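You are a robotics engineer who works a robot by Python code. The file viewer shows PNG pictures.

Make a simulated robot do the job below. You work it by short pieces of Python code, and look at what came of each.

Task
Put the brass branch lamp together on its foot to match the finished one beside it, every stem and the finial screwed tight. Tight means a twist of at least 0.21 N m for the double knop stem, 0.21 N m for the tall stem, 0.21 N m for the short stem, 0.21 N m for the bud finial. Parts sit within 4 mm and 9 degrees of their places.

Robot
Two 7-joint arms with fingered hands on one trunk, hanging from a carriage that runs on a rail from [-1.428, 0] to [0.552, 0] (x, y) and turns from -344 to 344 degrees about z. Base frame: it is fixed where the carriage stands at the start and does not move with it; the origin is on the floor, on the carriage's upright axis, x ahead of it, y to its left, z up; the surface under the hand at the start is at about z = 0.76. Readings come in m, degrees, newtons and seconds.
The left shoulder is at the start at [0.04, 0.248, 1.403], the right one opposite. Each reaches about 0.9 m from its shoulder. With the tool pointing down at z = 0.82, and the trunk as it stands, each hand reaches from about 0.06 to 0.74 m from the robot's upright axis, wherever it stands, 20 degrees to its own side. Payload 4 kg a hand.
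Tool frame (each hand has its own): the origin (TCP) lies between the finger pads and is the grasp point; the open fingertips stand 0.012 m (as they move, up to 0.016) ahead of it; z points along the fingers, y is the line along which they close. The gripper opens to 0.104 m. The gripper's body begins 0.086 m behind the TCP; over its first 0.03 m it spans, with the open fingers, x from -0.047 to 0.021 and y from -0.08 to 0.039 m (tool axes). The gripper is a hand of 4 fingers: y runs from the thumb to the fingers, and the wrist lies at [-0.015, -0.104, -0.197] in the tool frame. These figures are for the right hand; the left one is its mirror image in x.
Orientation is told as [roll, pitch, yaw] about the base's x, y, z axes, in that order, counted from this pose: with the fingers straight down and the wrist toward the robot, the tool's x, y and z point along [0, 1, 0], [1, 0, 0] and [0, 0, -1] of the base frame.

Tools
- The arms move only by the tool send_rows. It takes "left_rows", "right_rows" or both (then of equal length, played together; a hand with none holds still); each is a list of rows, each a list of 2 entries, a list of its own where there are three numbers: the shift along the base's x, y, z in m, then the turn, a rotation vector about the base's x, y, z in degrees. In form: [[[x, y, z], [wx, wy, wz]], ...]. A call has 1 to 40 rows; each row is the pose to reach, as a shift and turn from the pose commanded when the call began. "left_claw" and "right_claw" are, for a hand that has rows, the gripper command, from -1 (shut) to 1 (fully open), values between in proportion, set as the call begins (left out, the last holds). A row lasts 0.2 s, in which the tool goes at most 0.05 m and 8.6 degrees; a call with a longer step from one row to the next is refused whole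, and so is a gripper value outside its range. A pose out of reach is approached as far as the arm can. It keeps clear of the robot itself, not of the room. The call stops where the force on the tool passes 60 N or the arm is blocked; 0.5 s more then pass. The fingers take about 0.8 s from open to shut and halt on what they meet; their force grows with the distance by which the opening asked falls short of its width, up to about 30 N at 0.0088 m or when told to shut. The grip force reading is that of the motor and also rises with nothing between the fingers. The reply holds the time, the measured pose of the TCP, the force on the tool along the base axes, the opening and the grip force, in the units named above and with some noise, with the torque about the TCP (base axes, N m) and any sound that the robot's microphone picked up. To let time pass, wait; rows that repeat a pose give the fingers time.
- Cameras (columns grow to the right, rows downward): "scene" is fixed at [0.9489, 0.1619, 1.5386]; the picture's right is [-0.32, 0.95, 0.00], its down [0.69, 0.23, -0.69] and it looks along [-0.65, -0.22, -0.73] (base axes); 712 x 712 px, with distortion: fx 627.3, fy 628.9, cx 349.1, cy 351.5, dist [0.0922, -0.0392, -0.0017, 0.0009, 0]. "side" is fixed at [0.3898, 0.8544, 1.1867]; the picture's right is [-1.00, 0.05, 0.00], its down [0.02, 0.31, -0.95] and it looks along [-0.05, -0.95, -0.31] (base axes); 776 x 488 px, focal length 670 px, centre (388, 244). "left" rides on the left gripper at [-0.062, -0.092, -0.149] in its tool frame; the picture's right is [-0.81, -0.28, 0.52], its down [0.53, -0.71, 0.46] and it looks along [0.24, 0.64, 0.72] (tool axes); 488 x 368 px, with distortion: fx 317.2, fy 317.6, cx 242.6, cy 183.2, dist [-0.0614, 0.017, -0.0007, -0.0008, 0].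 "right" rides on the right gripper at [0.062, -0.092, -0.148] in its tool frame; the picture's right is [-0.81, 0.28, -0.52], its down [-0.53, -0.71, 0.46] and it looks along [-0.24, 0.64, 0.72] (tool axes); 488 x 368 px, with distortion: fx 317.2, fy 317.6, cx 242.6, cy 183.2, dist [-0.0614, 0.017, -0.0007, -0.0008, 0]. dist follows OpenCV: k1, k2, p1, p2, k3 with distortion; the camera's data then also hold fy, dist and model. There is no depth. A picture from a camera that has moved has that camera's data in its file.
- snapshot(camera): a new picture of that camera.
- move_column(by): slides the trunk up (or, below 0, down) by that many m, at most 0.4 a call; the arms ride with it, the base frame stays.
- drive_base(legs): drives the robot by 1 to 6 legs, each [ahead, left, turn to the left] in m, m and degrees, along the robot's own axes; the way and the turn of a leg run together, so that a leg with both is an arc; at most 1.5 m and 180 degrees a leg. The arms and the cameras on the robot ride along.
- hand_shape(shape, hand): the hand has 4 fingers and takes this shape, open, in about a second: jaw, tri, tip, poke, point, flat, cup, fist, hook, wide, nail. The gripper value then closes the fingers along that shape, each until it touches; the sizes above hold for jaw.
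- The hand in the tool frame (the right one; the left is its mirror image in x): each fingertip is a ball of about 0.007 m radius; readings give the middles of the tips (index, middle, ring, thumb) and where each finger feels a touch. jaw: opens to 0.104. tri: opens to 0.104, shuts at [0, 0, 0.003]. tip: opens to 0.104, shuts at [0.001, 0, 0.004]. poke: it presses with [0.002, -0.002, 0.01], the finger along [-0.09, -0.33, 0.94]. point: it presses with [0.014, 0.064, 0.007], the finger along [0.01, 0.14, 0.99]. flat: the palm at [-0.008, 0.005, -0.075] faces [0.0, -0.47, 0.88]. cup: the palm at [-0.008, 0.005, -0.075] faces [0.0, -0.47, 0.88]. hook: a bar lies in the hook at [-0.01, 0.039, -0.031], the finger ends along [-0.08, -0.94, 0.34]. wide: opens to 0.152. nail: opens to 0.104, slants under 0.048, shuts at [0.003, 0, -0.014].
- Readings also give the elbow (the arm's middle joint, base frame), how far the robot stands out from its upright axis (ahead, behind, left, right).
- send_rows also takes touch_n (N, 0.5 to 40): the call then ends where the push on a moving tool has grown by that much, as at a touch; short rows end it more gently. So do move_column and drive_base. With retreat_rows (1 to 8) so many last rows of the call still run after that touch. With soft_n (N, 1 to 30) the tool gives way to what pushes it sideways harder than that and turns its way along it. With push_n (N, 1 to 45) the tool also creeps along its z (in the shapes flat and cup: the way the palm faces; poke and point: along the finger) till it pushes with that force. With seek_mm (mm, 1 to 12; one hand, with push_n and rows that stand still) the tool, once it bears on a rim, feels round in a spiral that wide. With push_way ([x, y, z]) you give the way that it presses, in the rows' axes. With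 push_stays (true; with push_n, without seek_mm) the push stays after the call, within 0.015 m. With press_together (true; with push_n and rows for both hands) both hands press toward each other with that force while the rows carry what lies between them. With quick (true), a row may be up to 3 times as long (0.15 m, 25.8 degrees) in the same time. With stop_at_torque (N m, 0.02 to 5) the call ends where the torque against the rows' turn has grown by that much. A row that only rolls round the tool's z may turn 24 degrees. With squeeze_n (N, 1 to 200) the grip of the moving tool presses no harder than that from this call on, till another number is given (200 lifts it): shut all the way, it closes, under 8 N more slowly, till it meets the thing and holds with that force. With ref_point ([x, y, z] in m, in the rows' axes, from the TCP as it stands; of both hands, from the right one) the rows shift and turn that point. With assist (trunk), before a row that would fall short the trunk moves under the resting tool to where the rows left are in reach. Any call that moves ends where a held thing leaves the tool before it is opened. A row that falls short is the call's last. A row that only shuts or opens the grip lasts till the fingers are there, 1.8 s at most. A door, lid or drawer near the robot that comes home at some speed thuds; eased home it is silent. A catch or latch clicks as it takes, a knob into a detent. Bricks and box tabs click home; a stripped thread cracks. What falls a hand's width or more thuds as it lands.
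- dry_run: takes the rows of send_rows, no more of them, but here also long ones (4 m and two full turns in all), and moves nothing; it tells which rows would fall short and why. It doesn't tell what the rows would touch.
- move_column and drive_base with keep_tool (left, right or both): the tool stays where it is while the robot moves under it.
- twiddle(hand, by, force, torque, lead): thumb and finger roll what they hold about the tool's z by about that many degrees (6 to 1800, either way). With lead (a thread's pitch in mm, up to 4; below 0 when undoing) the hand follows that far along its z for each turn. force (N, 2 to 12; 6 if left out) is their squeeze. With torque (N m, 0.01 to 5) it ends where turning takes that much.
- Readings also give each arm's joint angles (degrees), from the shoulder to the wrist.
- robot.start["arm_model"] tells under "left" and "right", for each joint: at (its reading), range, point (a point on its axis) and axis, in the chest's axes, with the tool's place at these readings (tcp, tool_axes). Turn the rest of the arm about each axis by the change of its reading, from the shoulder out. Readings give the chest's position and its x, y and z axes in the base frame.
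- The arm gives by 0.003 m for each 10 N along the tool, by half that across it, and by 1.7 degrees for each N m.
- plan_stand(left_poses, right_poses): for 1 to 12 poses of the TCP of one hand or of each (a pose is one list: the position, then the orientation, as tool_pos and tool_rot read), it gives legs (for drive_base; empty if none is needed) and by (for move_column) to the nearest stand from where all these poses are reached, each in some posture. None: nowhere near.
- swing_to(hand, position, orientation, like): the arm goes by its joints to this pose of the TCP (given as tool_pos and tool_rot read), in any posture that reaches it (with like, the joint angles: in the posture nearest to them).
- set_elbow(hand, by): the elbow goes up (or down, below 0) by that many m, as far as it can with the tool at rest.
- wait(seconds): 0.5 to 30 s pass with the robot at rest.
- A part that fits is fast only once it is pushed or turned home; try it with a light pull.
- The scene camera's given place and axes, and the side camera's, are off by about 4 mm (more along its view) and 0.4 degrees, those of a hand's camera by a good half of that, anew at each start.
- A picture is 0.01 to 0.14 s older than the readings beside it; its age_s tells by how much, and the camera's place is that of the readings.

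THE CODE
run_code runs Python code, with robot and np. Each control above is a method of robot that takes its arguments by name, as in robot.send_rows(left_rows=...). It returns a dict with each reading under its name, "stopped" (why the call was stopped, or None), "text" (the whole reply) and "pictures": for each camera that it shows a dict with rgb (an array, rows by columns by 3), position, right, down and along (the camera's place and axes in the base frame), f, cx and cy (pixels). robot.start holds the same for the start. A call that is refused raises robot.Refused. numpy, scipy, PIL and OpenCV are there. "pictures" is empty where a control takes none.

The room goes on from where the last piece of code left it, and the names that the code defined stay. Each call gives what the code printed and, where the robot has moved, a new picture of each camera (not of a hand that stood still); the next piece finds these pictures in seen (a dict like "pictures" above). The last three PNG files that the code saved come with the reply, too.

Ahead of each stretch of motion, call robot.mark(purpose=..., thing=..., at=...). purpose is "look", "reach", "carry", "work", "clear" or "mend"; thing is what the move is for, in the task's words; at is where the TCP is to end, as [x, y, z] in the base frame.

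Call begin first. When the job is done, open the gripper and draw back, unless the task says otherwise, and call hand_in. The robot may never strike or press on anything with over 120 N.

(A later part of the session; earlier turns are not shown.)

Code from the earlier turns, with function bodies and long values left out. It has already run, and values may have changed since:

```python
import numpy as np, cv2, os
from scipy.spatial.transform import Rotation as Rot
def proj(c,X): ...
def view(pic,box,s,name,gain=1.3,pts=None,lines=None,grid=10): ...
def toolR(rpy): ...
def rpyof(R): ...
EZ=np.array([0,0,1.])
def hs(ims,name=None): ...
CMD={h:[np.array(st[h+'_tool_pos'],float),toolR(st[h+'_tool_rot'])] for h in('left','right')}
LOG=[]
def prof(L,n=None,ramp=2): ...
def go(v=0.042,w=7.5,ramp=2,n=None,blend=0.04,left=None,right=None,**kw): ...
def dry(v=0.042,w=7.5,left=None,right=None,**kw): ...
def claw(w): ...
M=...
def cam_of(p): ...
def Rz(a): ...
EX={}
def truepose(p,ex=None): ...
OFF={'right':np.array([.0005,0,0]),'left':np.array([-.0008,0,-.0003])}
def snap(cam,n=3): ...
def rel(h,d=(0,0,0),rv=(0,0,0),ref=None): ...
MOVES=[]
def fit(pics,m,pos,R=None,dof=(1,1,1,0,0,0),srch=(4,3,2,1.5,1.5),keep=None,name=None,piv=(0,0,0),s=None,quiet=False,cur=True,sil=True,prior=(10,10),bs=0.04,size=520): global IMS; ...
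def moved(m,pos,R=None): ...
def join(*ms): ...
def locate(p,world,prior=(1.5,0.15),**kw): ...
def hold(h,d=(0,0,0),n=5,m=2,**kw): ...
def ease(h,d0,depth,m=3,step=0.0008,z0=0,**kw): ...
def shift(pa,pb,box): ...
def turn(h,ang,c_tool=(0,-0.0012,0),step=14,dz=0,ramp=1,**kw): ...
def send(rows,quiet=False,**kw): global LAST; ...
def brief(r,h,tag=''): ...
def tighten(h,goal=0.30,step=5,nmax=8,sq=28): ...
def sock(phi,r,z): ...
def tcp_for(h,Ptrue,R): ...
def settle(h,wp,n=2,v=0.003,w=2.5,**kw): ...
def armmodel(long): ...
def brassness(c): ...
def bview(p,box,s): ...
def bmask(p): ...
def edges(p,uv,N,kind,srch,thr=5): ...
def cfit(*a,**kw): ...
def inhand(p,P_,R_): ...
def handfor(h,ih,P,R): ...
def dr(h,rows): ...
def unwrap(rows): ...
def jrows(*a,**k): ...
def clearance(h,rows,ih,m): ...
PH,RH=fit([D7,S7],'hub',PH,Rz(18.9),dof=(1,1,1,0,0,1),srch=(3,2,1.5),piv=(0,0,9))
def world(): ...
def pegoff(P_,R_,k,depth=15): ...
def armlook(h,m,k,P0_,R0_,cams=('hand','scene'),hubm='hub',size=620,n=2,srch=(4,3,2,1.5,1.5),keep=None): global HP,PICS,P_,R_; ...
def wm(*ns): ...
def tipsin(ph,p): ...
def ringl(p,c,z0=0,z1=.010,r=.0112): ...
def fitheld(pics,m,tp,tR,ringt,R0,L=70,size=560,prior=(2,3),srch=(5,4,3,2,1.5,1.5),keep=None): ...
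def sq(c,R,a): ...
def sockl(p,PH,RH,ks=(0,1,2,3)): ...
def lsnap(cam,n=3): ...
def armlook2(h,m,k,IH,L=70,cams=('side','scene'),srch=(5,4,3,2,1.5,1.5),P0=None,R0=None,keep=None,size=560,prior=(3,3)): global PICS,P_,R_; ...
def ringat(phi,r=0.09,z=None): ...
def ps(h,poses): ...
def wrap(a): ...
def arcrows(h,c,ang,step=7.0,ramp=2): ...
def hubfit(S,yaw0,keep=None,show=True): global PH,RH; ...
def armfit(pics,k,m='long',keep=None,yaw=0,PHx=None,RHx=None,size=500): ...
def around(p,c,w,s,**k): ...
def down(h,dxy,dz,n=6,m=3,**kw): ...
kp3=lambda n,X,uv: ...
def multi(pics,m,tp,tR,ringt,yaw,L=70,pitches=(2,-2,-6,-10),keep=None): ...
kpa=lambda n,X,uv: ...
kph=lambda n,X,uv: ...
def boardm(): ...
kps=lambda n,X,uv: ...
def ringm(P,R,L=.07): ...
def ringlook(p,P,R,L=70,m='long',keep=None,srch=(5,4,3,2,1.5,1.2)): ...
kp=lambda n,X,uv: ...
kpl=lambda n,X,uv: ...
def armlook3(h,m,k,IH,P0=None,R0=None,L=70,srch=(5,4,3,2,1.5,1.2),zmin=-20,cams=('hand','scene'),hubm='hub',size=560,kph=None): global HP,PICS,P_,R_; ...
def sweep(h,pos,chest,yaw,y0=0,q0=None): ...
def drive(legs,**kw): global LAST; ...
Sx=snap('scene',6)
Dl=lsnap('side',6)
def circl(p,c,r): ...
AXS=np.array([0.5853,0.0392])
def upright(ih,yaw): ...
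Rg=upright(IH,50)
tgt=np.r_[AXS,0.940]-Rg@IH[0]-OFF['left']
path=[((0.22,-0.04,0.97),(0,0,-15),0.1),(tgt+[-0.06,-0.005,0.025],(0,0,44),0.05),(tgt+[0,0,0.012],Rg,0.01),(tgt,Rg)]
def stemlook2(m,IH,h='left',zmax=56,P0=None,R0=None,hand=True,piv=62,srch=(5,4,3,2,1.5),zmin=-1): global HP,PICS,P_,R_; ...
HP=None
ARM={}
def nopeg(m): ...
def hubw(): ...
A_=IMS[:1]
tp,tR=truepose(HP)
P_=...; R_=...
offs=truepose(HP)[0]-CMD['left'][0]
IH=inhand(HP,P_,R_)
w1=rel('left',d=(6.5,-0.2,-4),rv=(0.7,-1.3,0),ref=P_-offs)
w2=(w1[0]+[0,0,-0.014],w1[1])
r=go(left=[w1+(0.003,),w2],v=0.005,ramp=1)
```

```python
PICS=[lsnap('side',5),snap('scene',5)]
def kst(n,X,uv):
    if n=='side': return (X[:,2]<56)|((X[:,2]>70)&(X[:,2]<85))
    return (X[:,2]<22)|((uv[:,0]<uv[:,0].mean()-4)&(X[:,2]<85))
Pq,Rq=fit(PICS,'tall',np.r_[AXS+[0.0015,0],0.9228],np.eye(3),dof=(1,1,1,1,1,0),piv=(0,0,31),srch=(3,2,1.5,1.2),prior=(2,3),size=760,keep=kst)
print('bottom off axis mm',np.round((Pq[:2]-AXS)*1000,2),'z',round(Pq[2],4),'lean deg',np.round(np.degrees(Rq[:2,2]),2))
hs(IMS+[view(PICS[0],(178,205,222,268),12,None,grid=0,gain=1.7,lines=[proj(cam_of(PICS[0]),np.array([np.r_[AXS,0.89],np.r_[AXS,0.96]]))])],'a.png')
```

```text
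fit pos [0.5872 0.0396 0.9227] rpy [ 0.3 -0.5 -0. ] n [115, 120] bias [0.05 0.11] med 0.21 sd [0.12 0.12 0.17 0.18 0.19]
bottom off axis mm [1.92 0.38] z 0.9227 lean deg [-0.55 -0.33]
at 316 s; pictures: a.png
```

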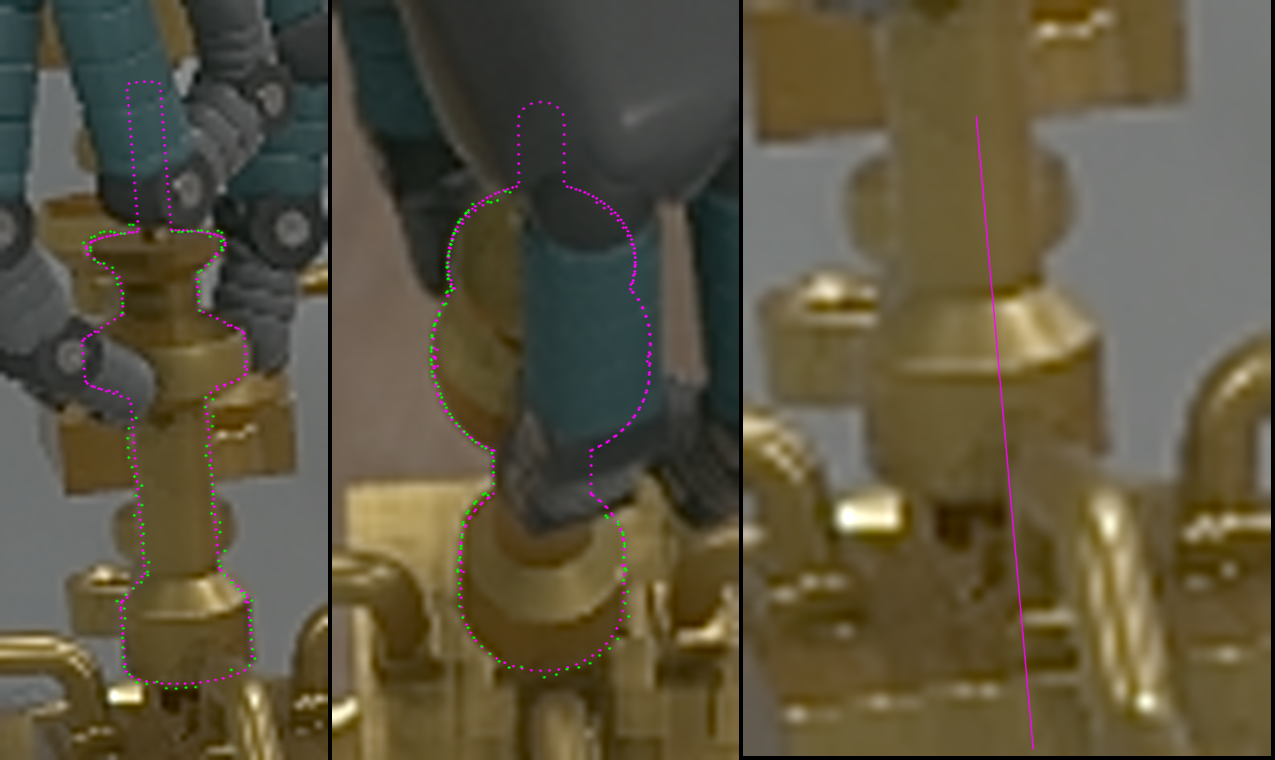

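```python
def stemlook3(m='tall',P0=None,R0=None,keep=kst,srch=(3,2,1.5,1.2),axs=None,size=700):
    global P_,R_,PICS
    axs=AXS if axs is None else axs
    PICS=[lsnap('side',4),snap('scene',4)]
    P_,R_=fit(PICS,m,P0,np.eye(3) if R0 is None else R0,dof=(1,1,1,1,1,0),piv=(0,0,31),srch=srch,prior=(2,3),size=size,keep=keep,quiet=True,name='a.png')
    print('bottom off axis mm',np.round((P_[:2]-axs)*1000,2),'z',round(P_[2],4),'lean deg',np.round(np.degrees(R_[:2,2]),2))
r=hold('left',(-1.4,-0.3,-1.8),n=1,m=2)
stemlook3(P0=np.r_[AXS,0.921])
```

```text
t 316.8 stopped: None
  left pos [0.5899, 0.0406, 0.9863] rot [0.0, -0.4, 49.9] d(mm) [-5.   1.9 -2.9] F [0.4, 0.7, -2.6] T [0.03, 0.04, 0.06] w 0.0182 ff 17.9
    q [15.7, 11.2, -19.6, 97.0, -23.1, -107.6, 83.5] elbow [0.2646, 0.2128, 1.1048] tips [[-0.0087, 0.0142, 0.0039], [0.01, 0.0156, 0.004], [0.0248, -0.0036, -0.0655], [0.0012, -0.0219, 0.0018]]
  | left_touch: [[-0.0058, 0.0114, 0.0039], [0.0083, 0.0114, 0.0043], -, [-0.0001, -0.0173, 0.0032]]
bottom off axis mm [0.86 0.42] z 0.9202 lean deg [-0.7  -0.21]
at 317 s; pictures: scene, side, a.png
```

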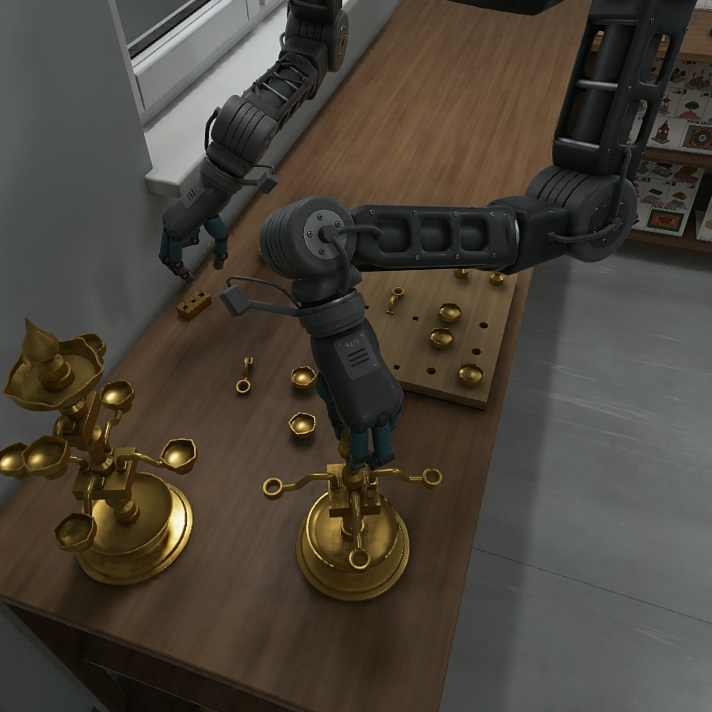

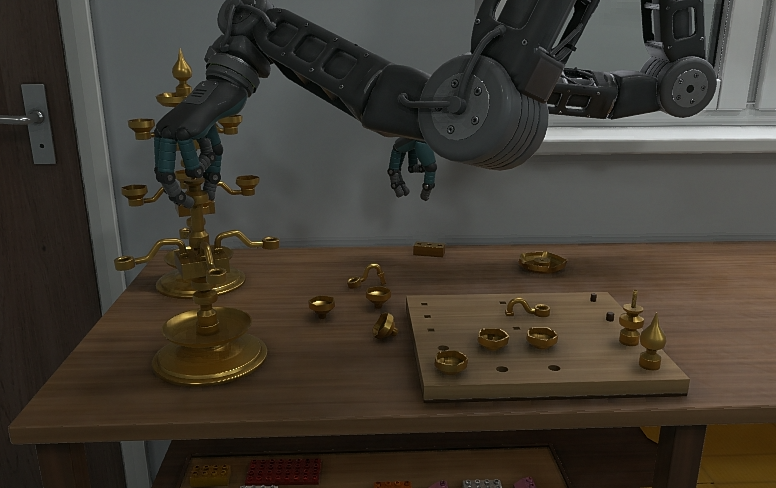

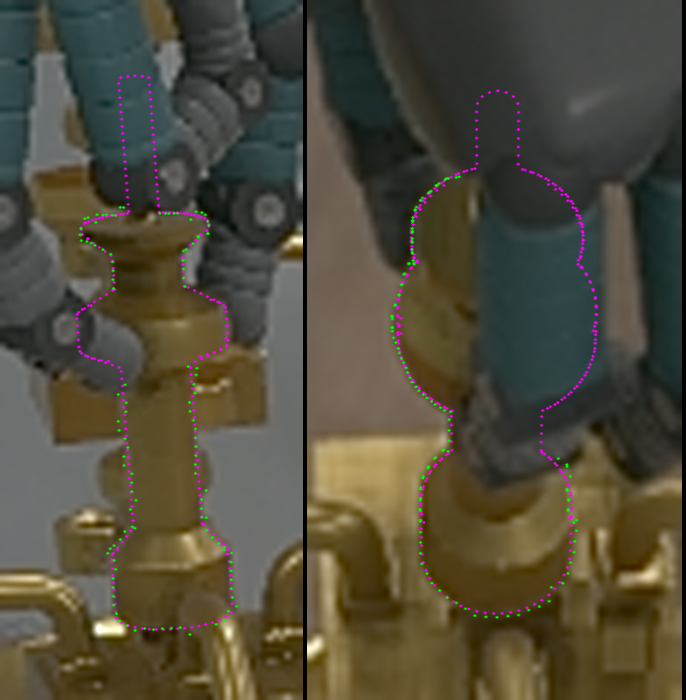

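```python
r=ease('left',(-0.7,-0.4),9,m=1,step=0.001,touch_n=4)
stemlook3(P0=np.r_[AXS,0.9202+(CMD['left'][0][2]-MOVES[-1][0]['left'][0][2])],srch=(4,3,2,1.5,1.2))
```

```text
t 319.5 stopped: stopped in row 10 (left hand): the force on the tool changed by as much as was asked; the commanded pose now lies on the row's line, as far along as the tool got
  left pos [0.5892, 0.0394, 0.9793] rot [0.0, -0.4, 49.9] d(mm) [-5.   1.1 -2.6] F [0.1, 0.8, -1.8] T [0.03, 0.04, -0.02] w 0.0184 ff 18.0
    q [15.3, 11.0, -19.7, 96.2, -23.3, -106.8, 84.1] elbow [0.262, 0.2098, 1.1012] tips [[-0.0087, 0.0142, 0.0039], [0.01, 0.0156, 0.004], [0.0248, -0.0036, -0.0655], [0.0012, -0.0219, 0.0018]]
  | left_touch: [[-0.006, 0.0109, 0.004], [0.0084, 0.0121, 0.0037], -, [0.0005, -0.0172, 0.0034]]
bottom off axis mm [-0.56 -0.27] z 0.9124 lean deg [-0.17 -0.27]
at 320 s; pictures: scene, left, side, a.png
```

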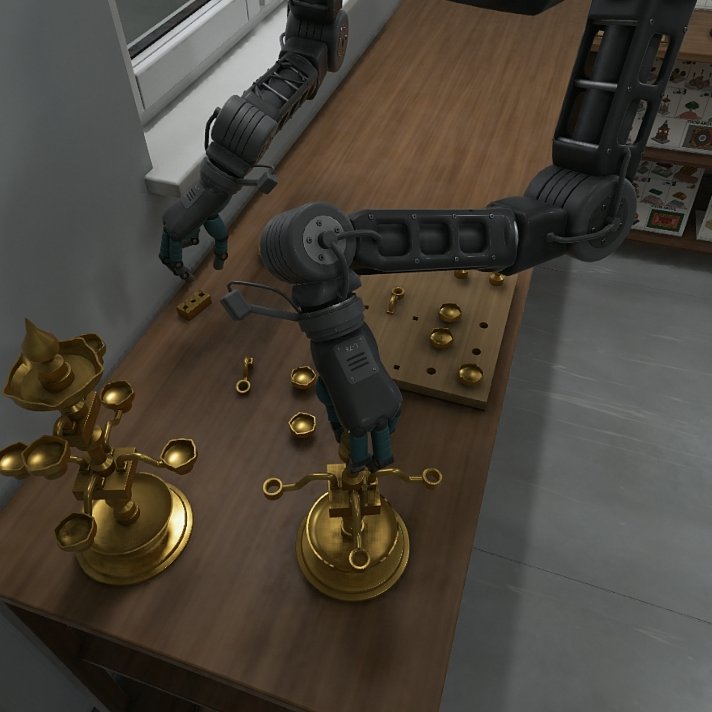

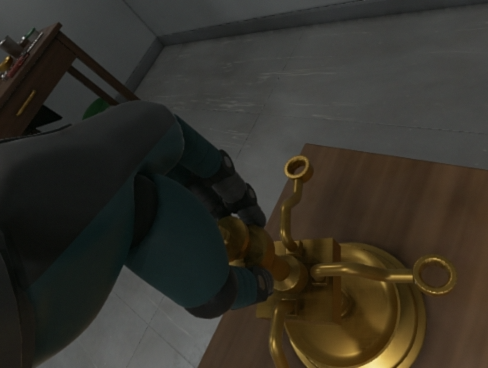

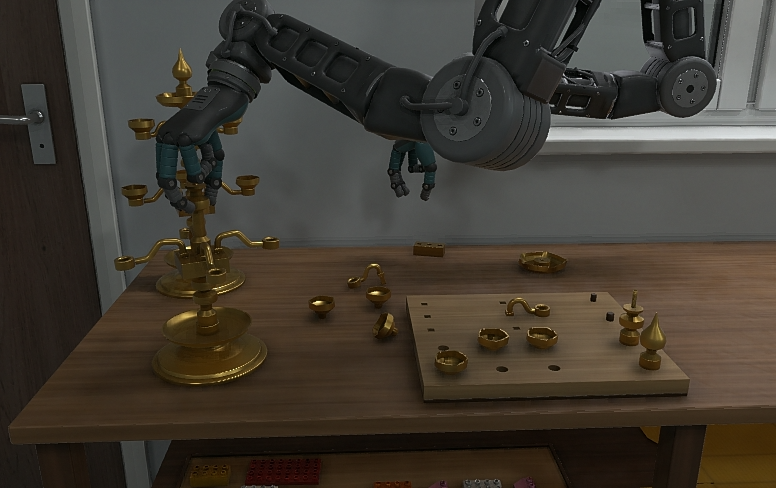

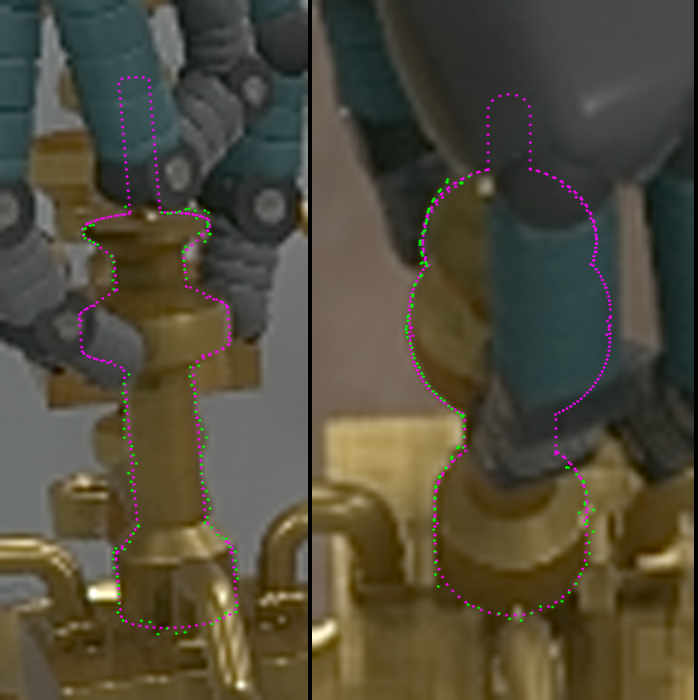

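```python
robot.mark(purpose='work',thing='screw the tall stem tight',at=list(map(float,CMD['left'][0]-[0,0,0.005])))
CT=np.array([0.0010,-0.0021,0])
axc=CMD['left'][0]+CMD['left'][1]@CT; print('axis in cmd frame',axc)
r=turn('left',-125,c_tool=CT,step=14,push_n=3,stop_at_torque=0.15)
stemlook3(P0=np.r_[AXS,0.9115],keep=lambda n,X,uv:(X[:,2]<56) if n=='side' else (X[:,2]<22),srch=(3,2,1.5,1.2))
print(r['left joints allow a turn about the tool\'s z of'])
```

```text
axis in cmd frame [0.5921 0.0374 0.9819]
t 322.1 stopped: None
  left pos [0.5856, 0.0386, 0.9781] rot [0.3, -0.6, -75.2] d(mm) [-6.1  3.5 -2.6] F [-2.0, 1.4, -0.2] T [0.06, -0.01, 0.06] w 0.0184 ff 18.2
    q [16.8, 49.2, -28.2, 96.9, 70.3, -56.4, -33.5] elbow [0.3191, 0.3896, 1.1989] tips [[-0.0097, 0.0127, 0.0038], [0.01, 0.0156, 0.004], [0.0248, -0.0036, -0.0655], [0.0001, -0.0229, 0.0028]]
  | left_touch: [[-0.0071, 0.01, 0.004], [0.0072, 0.0106, 0.0037], -, [-0.0006, -0.0179, 0.0033]]
bottom off axis mm [-0.85 -0.32] z 0.9125 lean deg [0.82 0.03]
[150.0, -170.0]
at 322 s; pictures: scene, left, side, a.png
```

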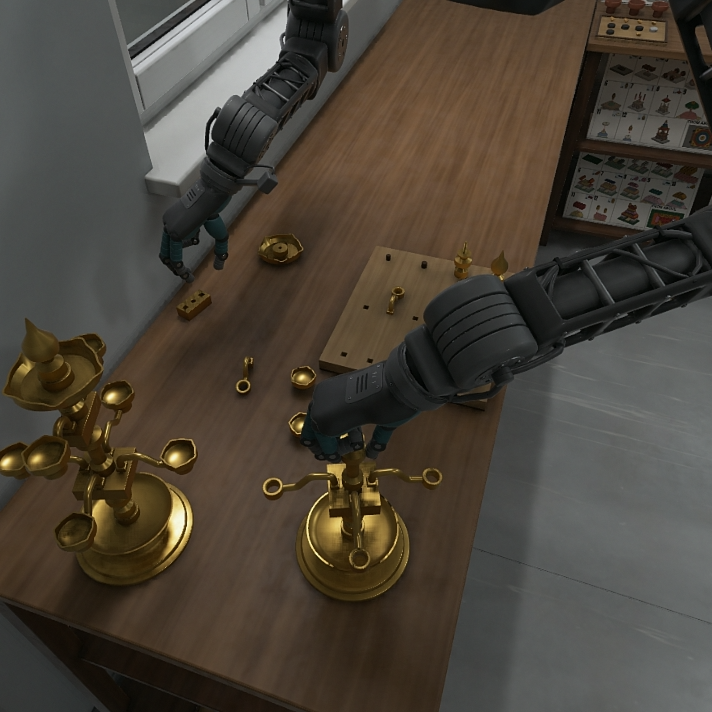

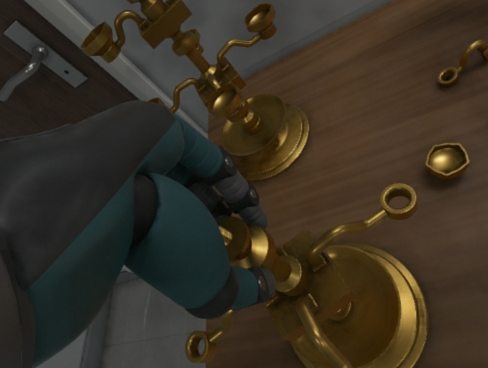

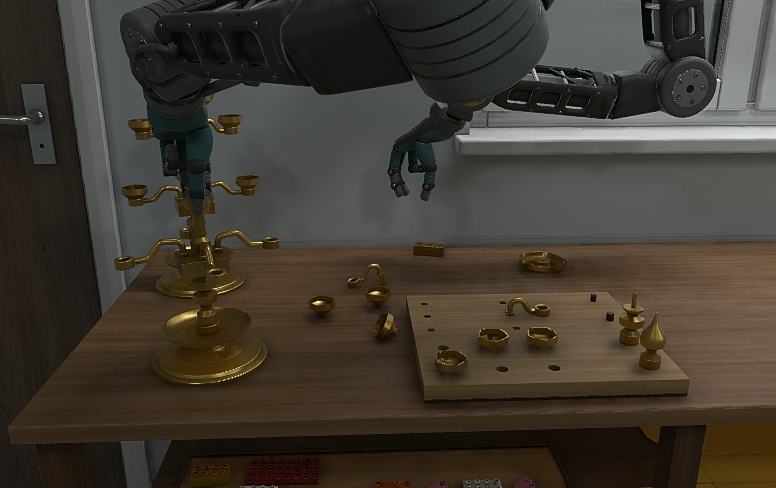

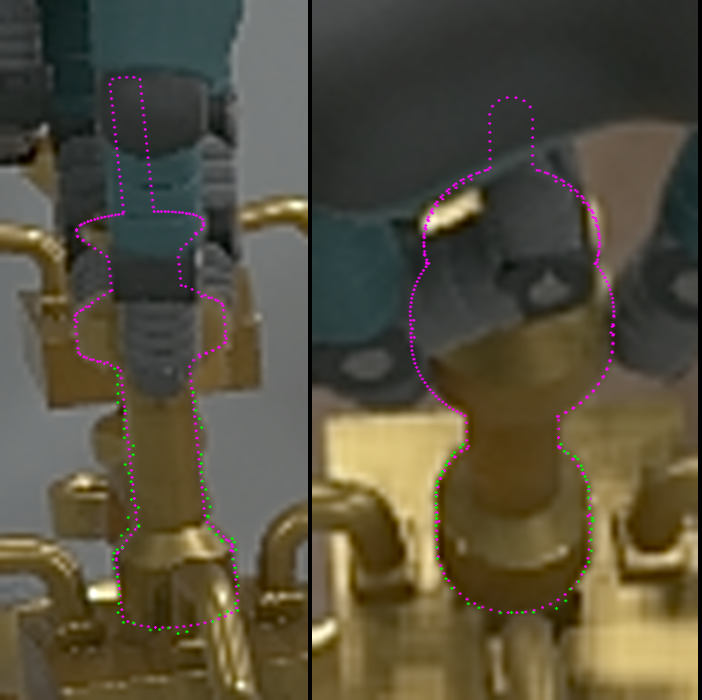

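```python
def turnrows(h,ang,c_tool=CT,step=14,d=(0,0,0),ramp=1,pre=0):
    s=prof(abs(ang)/step,ramp=ramp); off=CMD[h][1]@np.array(c_tool); off[2]=0
    rows=np.zeros((len(s),6))
    for i,t in enumerate(s): rows[i,:3]=off-Rz(ang*t)@off+np.array(d)*t/1000; rows[i,5]=ang*t
    return np.vstack([np.zeros((pre,6)),rows])
Dprev=snap('side',3)
r=send({'left':turnrows('left',-130,d=(-0.6,0.4,0))},push_n=3,stop_at_torque=0.15)
stemlook3(P0=np.r_[AXS,0.9115],keep=lambda n,X,uv:(X[:,2]<56) if n=='side' else (X[:,2]<22),srch=(3,2,1.5,1.2))
print(r['left joints allow a turn about the tool\'s z of'], CMD['left'][0]+CMD['left'][1]@CT)
print('shift px',shift(Dprev,PICS[0],(188,226,210,240)))
```

```text
t 324.6 stopped: None
  left pos [0.5842, 0.0418, 0.9786] rot [0.5, -0.9, 155.0] d(mm) [-5.9  2.2 -2.6] F [-1.0, 1.2, 1.7] T [-0.01, 0.01, 0.04] w 0.0177 ff 17.8
    q [54.4, 27.3, -60.2, 55.9, 73.3, -116.4, -155.6] elbow [0.421, 0.22, 1.2412] tips [[-0.0086, 0.0138, 0.0042], [0.0084, 0.0148, 0.0045], [0.0248, -0.0036, -0.0655], [-0.0009, -0.023, 0.0031]]
  | left_touch: [[-0.0069, 0.0114, 0.004], [0.0065, 0.011, 0.0038], -, [-0.0012, -0.0177, 0.0032]]
bottom off axis mm [-0.64 -0.13] z 0.9121 lean deg [ 0.4  -0.52]
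[20.0, -290.0] [0.5915 0.0378 0.9812]
shift px [0.0021 0.0216 0.9969]
at 325 s; pictures: scene, left, side, a.png
```

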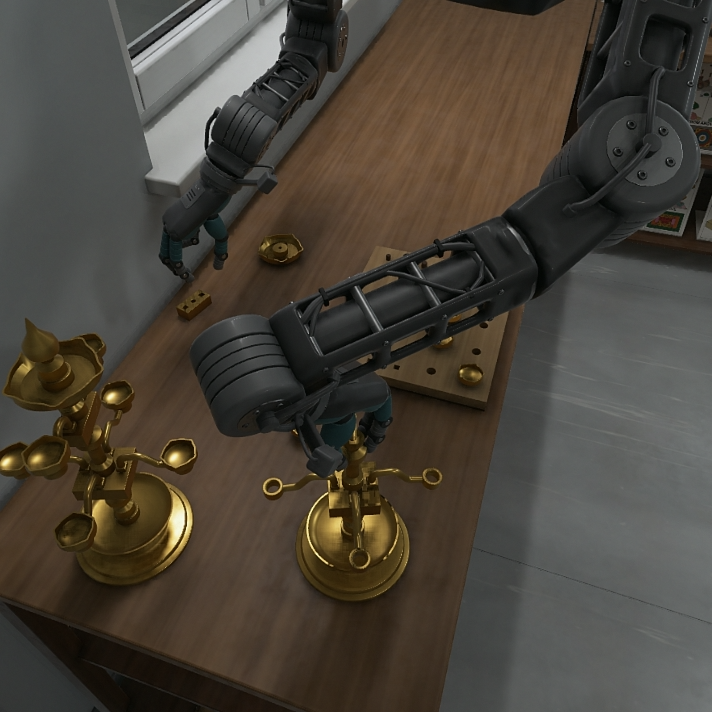

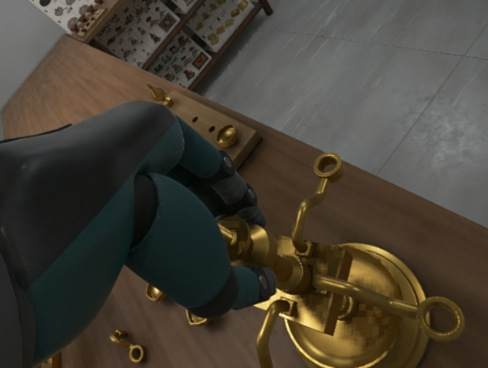

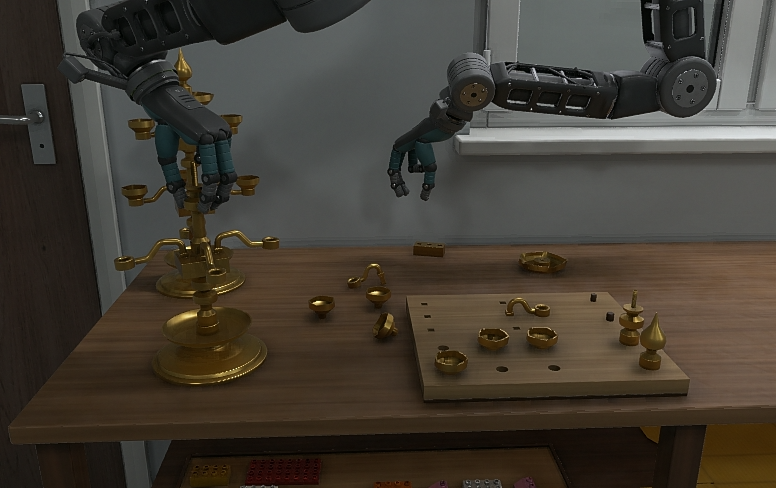

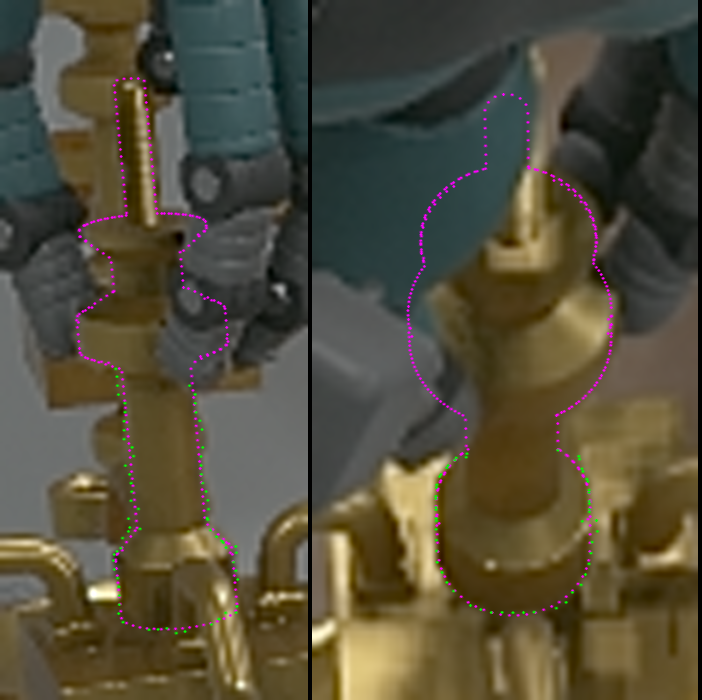

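```python
def stroke2(h,back,fwd,step=20,dz=0,dback=(0,0,0),tq=0.15,sq=20,w=0.046,pre=2,bstep=22,**kw):
    r=send({h:turnrows(h,back,step=bstep,pre=1,d=dback)},quiet=True,**{h+'_claw':claw(w)}); brief(r,h,'back')
    r=send({h:turnrows(h,-fwd,step=step,pre=pre,d=(0,0,dz))},quiet=True,stop_at_torque=tq,squeeze_n=sq,**{h+'_claw':-1},**kw); brief(r,h,'turn'); return r
DT0=snap('side',5)
try:
    r=stroke2('left',255,255,dback=(-0.2,0.2,0.3),push_n=2,step=18)
except robot.Refused as e: print('refused',e)
DT1=snap('side',5)
print('stud tip shift px',shift(DT0,DT1,(188,150,198,168)),'base',shift(DT0,DT1,(192,226,207,236)))
hs([view(p,(170,140,225,260),7,None,grid=0) for p in (DT0,DT1)],'a.png')
```

```text
back t 329.2 pos [0.5871, 0.0403, 0.9778] yaw 49.8 F [0.1, 1.1, -0.1] T [0.01, 0.03, 0.01] w 0.047 ff 0.1  []
turn t 335.0 pos [0.5843, 0.0421, 0.9768] yaw 155.1 F [3.7, 1.4, 1.1] T [0.02, -0.03, 0.0] w 0.0201 ff 19.5  []
stud tip shift px [0.0723 0.1927 0.9653] base [0.0493 0.0301 0.9834]
at 335 s; pictures: scene, side, a.png
```

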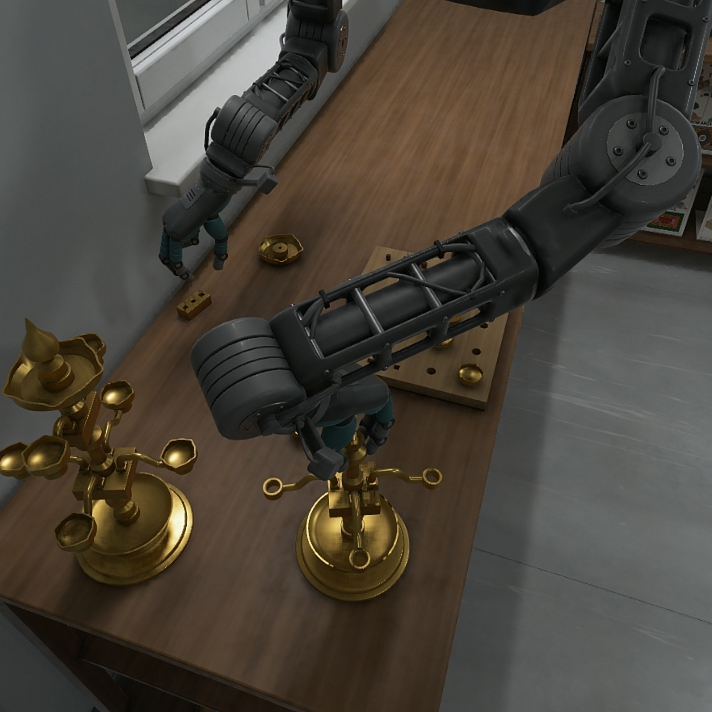

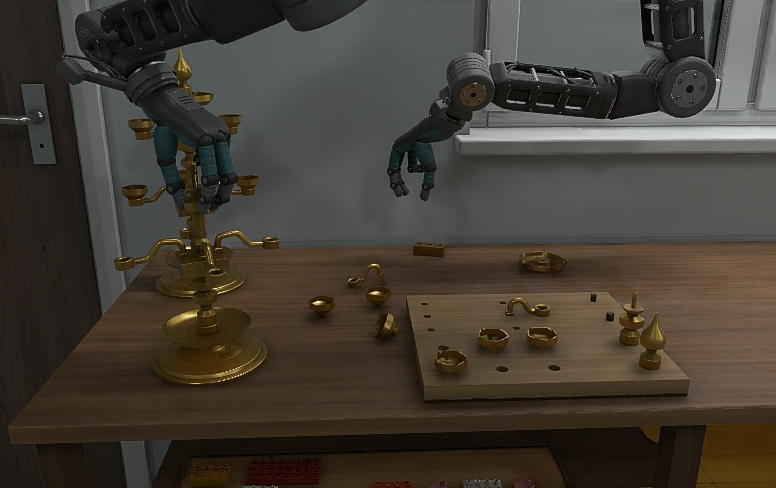

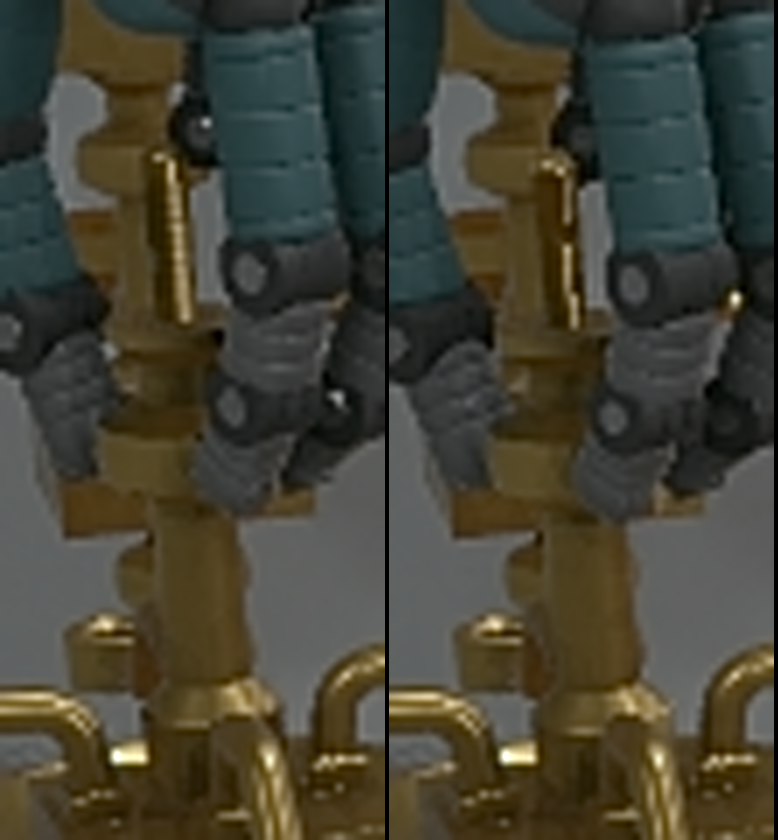

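```python
def cen(r,h='left'):
    t=r.get(h+'_touch')
    if t is None or any(t[i] is None for i in(0,1,3)): return None
    Q=np.array([t[i][:2] for i in(0,1,3)]); T=np.array([r[h+'_fingertips'][i][:2] for i in(0,1,3)]); out=[]
    for A in(Q,T):
        s=np.linalg.solve(np.c_[2*A,np.ones(3)],(A**2).sum(1)); out.append(np.r_[s[:2],np.sqrt(s[2]+s[0]**2+s[1]**2)]*1000)
    return np.round(out,1)
for rr in LOG[-5:]: print(rr['clock'],rr.get('left_touch'),cen(rr).tolist() if cen(rr) is not None else None)
print(CMD['left'][0]+CMD['left'][1]@CT)
```

```text
319.5 [[-0.006, 0.0109, 0.004], [0.0084, 0.0121, 0.0037], None, [0.0005, -0.0172, 0.0034]] [[2.3, -2.0, 15.3], [1.9, -2.3, 19.6]]
322.1 [[-0.0071, 0.01, 0.004], [0.0072, 0.0106, 0.0037], None, [-0.0006, -0.0179, 0.0033]] [[0.6, -2.9, 15.0], [2.7, -3.0, 20.0]]
324.6 [[-0.0069, 0.0114, 0.004], [0.0065, 0.011, 0.0038], None, [-0.0012, -0.0177, 0.0032]] [[-0.6, -2.5, 15.2], [0.9, -3.4, 19.7]]
329.2 None None
335.0 [[-0.0061, 0.0111, 0.0023], [0.0072, 0.0122, 0.0044], None, [0.0009, -0.0165, 0.003]] [[1.6, -1.6, 14.9], [1.4, -1.6, 19.4]]
[0.5914 0.038  0.9794]
at 335 s; pictures: none, as the robot has not moved
```

```python
def stroke2(h,back,fwd,step=20,d=(0,0,0),dback=(0,0,0),tq=0.15,sq=20,w=0.046,pre=2,bstep=22,**kw):
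    r=send({h:turnrows(h,back,step=bstep,pre=1,d=dback)},quiet=True,**{h+'_claw':claw(w)}); brief(r,h,'back')
    r=send({h:turnrows(h,-fwd,step=step,pre=pre,d=d)},quiet=True,stop_at_torque=tq,squeeze_n=sq,**{h+'_claw':-1},**kw); brief(r,h,'turn'); print('    ',r.get(h+'_touch')); return r
for i in range(3):
    r=stroke2('left',255,255,dback=(-0.4,0,0.2 if i==0 else 0),d=(0.4,0,-0.85),step=20 if i<2 else 16,sq=18)
    if r['stopped'] or np.hypot(*r['left_force'][:2])>6: break
DT2=snap('side',5)
stemlook3(P0=np.r_[AXS,0.9090],keep=lambda n,X,uv:(X[:,2]<56)|(X[:,2]>95) if n=='side' else (X[:,2]<22),srch=(3,2,1.5,1.2))
hs([view(p,(170,140,225,275),6,None,grid=0) for p in (DT0,DT1,DT2)],'b.png')
```

```text
back t 339.1 pos [0.587, 0.0395, 0.9745] yaw 49.9 F [-0.5, 0.1, -0.3] T [0.0, -0.01, 0.01] w 0.0466 ff 0.1  []
turn t 343.7 pos [0.5848, 0.0393, 0.9756] yaw 154.7 F [4.2, -1.4, 0.3] T [-0.04, -0.03, 0.02] w 0.0208 ff 18.1  []
     [[-0.0068, 0.0131, 0.0027], [0.0059, 0.0131, 0.0037], None, [-0.0006, -0.0162, 0.0032]]
back t 348.8 pos [0.5872, 0.0405, 0.9769] yaw 49.9 F [-0.2, -0.6, -0.3] T [0.03, 0.0, 0.04] w 0.0463 ff 0.0  []
turn t 353.6 pos [0.5852, 0.0415, 0.9753] yaw 154.9 F [2.4, 1.7, 0.2] T [-0.02, -0.01, 0.04] w 0.0201 ff 18.0  []
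     [[-0.0067, 0.0097, 0.0042], [0.0062, 0.012, 0.0031], None, [-0.0001, -0.0174, 0.0033]]
back t 357.9 pos [0.5878, 0.0416, 0.9743] yaw 50.1 F [0.3, 0.2, 0.2] T [0.0, -0.05, 0.02] w 0.0472 ff 0.1  []
turn t 363.1 pos [0.5856, 0.0417, 0.9736] yaw 154.9 F [3.1, 0.8, 0.0] T [-0.04, 0.0, 0.03] w 0.0208 ff 18.1  []
     [[-0.0077, 0.0124, 0.0029], [0.0071, 0.0124, 0.003], None, [-0.0003, -0.0161, 0.0015]]
bottom off axis mm [-0.4  -0.02] z 0.9082 lean deg [ 0.05 -0.04]
at 364 s; pictures: scene, left, side, a.png, b.png
```

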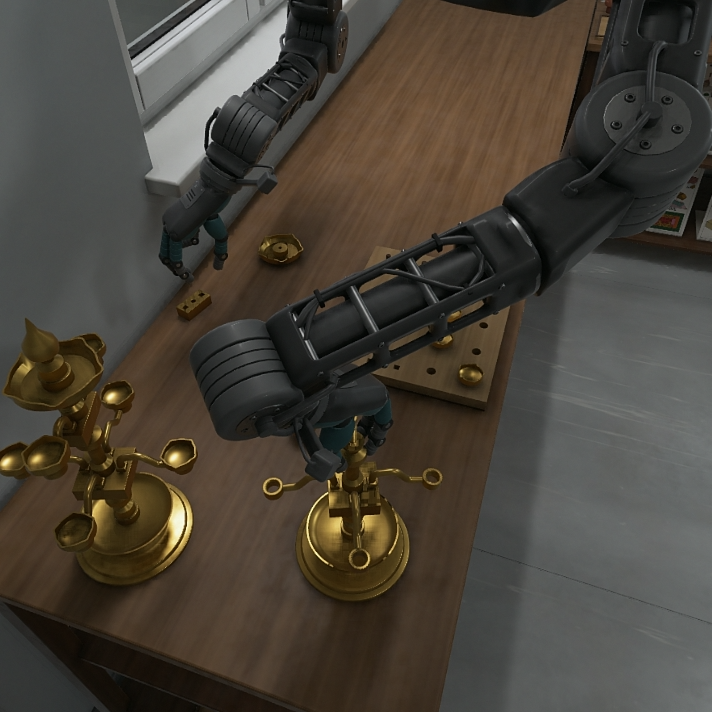

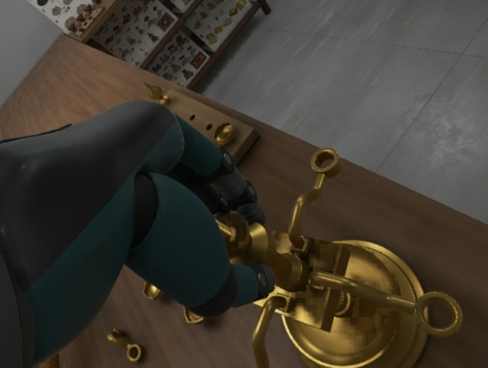

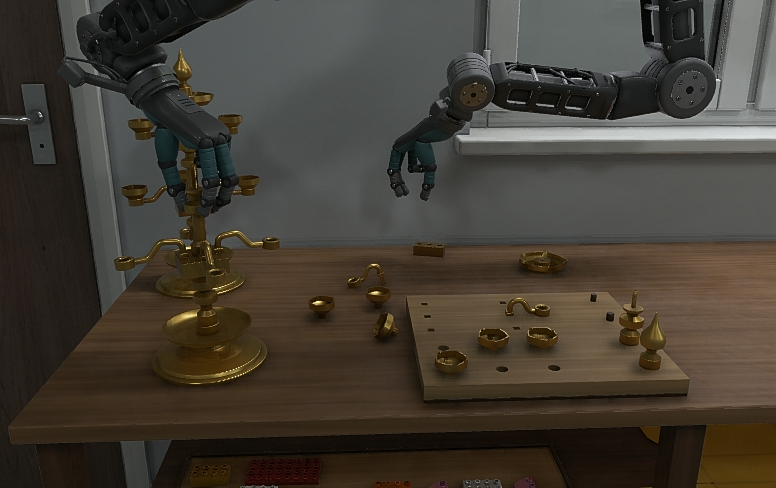

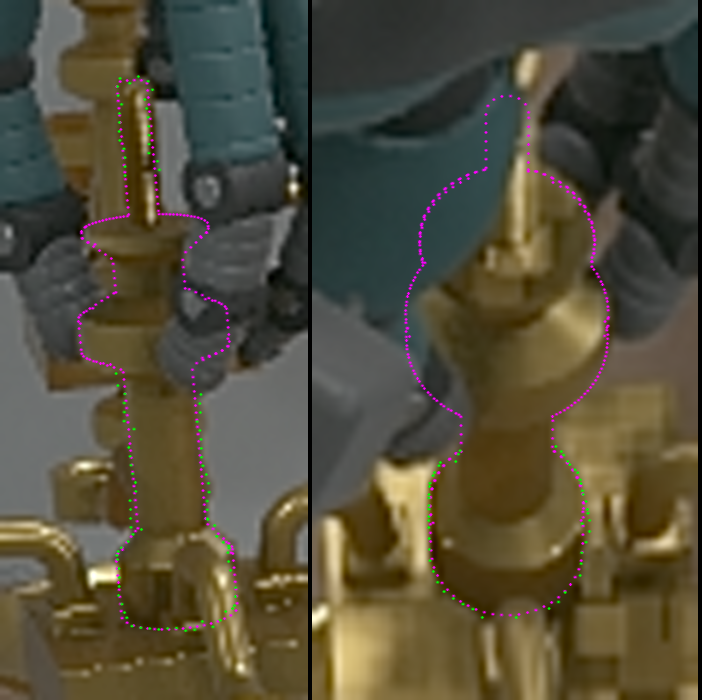

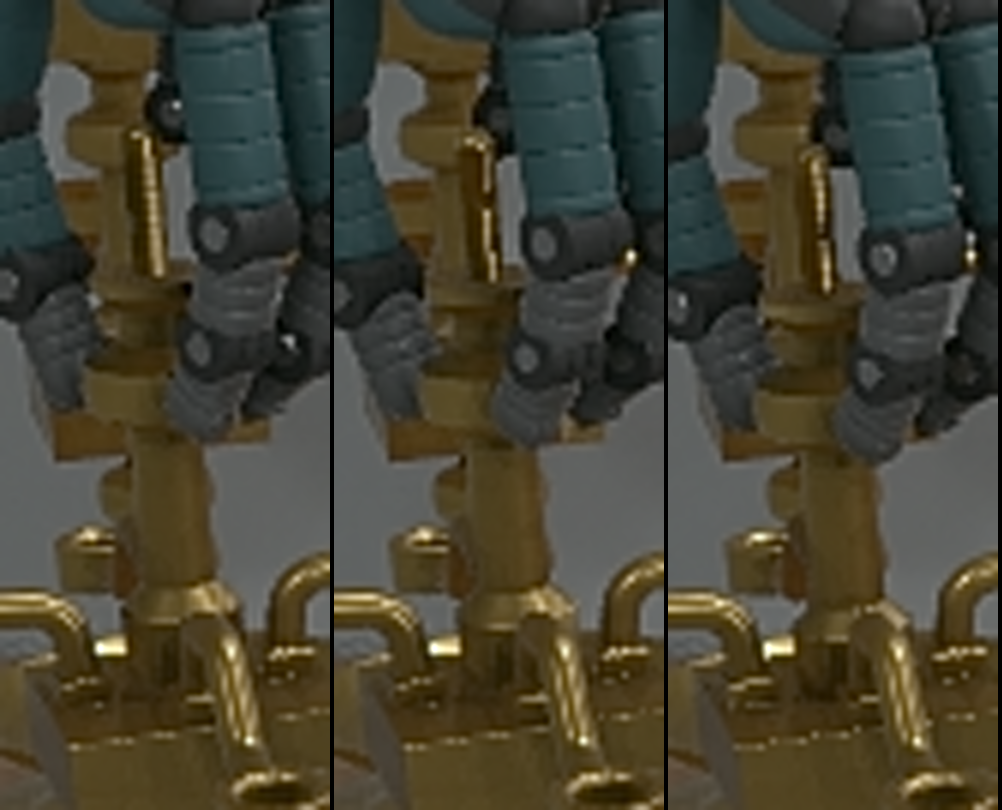

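```python
r=stroke2('left',255,255,dback=(-0.4,0,0.3),d=(0.4,0,-0.7),step=11,sq=20,pre=3)
Sx=snap('scene',3); A0=hubfit(Sx,23,keep=lambda n,X,uv:(X[:,2]>17)&(np.abs(X[:,:2]).max(1)>26)); hs(A0,'a.png')
```

```text
back t 372.4 pos [0.5873, 0.0397, 0.9742] yaw 50.0 F [0.2, 0.5, -0.8] T [0.0, 0.03, 0.0] w 0.0457 ff 0.1  []
turn t 375.5 pos [0.5861, 0.0395, 0.9739] yaw 0.5 F [-1.0, 0.5, 0.6] T [-0.03, -0.04, 0.14] w 0.0197 ff 20.3 stopped in row 9 (left hand): the torque grew by the amount asked; the commanded pose is now the measured one []
     [[-0.0071, 0.0129, 0.0043], [0.0081, 0.0127, 0.0033], None, [-0.0017, -0.0142, 0.0026]]
fit pos [0.5852 0.0398 0.8896] rpy [ 0.   0.  20.1] n [154] bias [0.] med 0.1 sd [0.14 0.09 0.22]
at 376 s; pictures: scene, left, side, a.png
```

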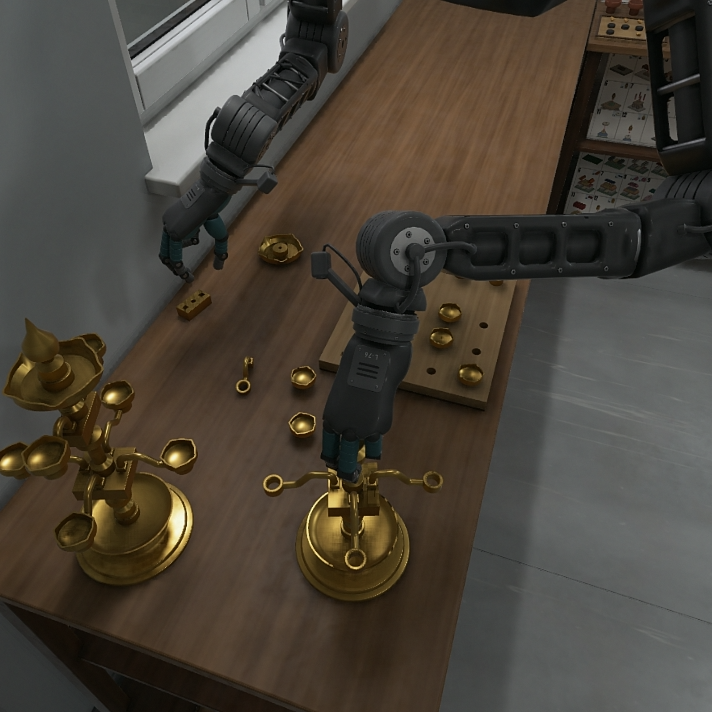

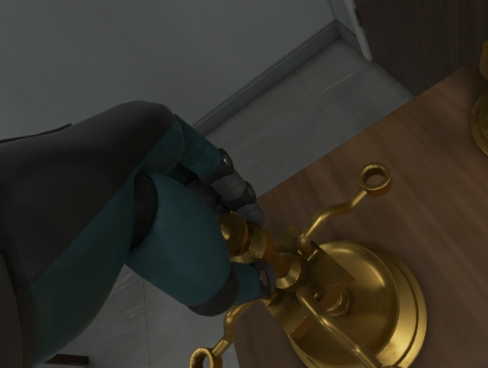

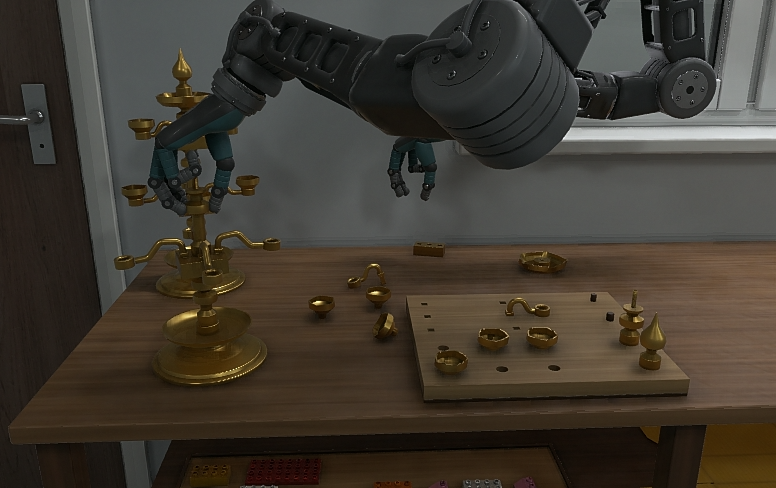

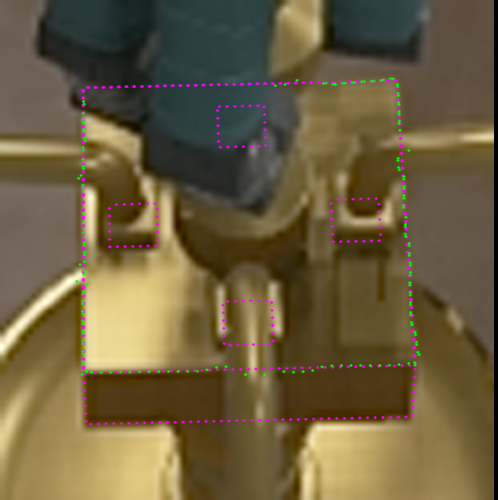

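```python
r=tighten('left',goal=0.31,step=5,nmax=6)
Sx=snap('scene',3); A0=hubfit(Sx,20,keep=lambda n,X,uv:(X[:,2]>17)&(np.abs(X[:,:2]).max(1)>26)); hs(A0,'a.png')
```

```text
tight t 377.2 pos [0.5861, 0.0392, 0.9738] yaw -4.1 F [-2.2, -0.2, -0.3] T [-0.02, 0.0, 0.22] w 0.0187 ff 28.3  []
tight t 377.9 pos [0.5858, 0.0394, 0.9738] yaw -9.3 F [-1.9, -2.4, -0.3] T [-0.03, 0.01, 0.28] w 0.0187 ff 28.2  []
tight t 378.6 pos [0.586, 0.0393, 0.9738] yaw -12.0 F [-1.5, -0.3, 0.4] T [0.0, -0.01, 0.28] w 0.0187 ff 28.2  []
tight t 379.3 pos [0.5859, 0.0393, 0.9739] yaw -15.2 F [-1.0, -0.8, -0.2] T [-0.04, 0.02, 0.29] w 0.0181 ff 28.0  []
tight t 380.0 pos [0.5858, 0.0393, 0.9739] yaw -18.0 F [-1.1, -1.1, -0.5] T [-0.02, 0.0, 0.35] w 0.0181 ff 27.7  []
fit pos [0.5851 0.0398 0.8896] rpy [ 0.   0.  17.4] n [145] bias [-0.07] med 0.18 sd [0.13 0.1  0.27]
at 380 s; pictures: scene, left, side, a.png
```

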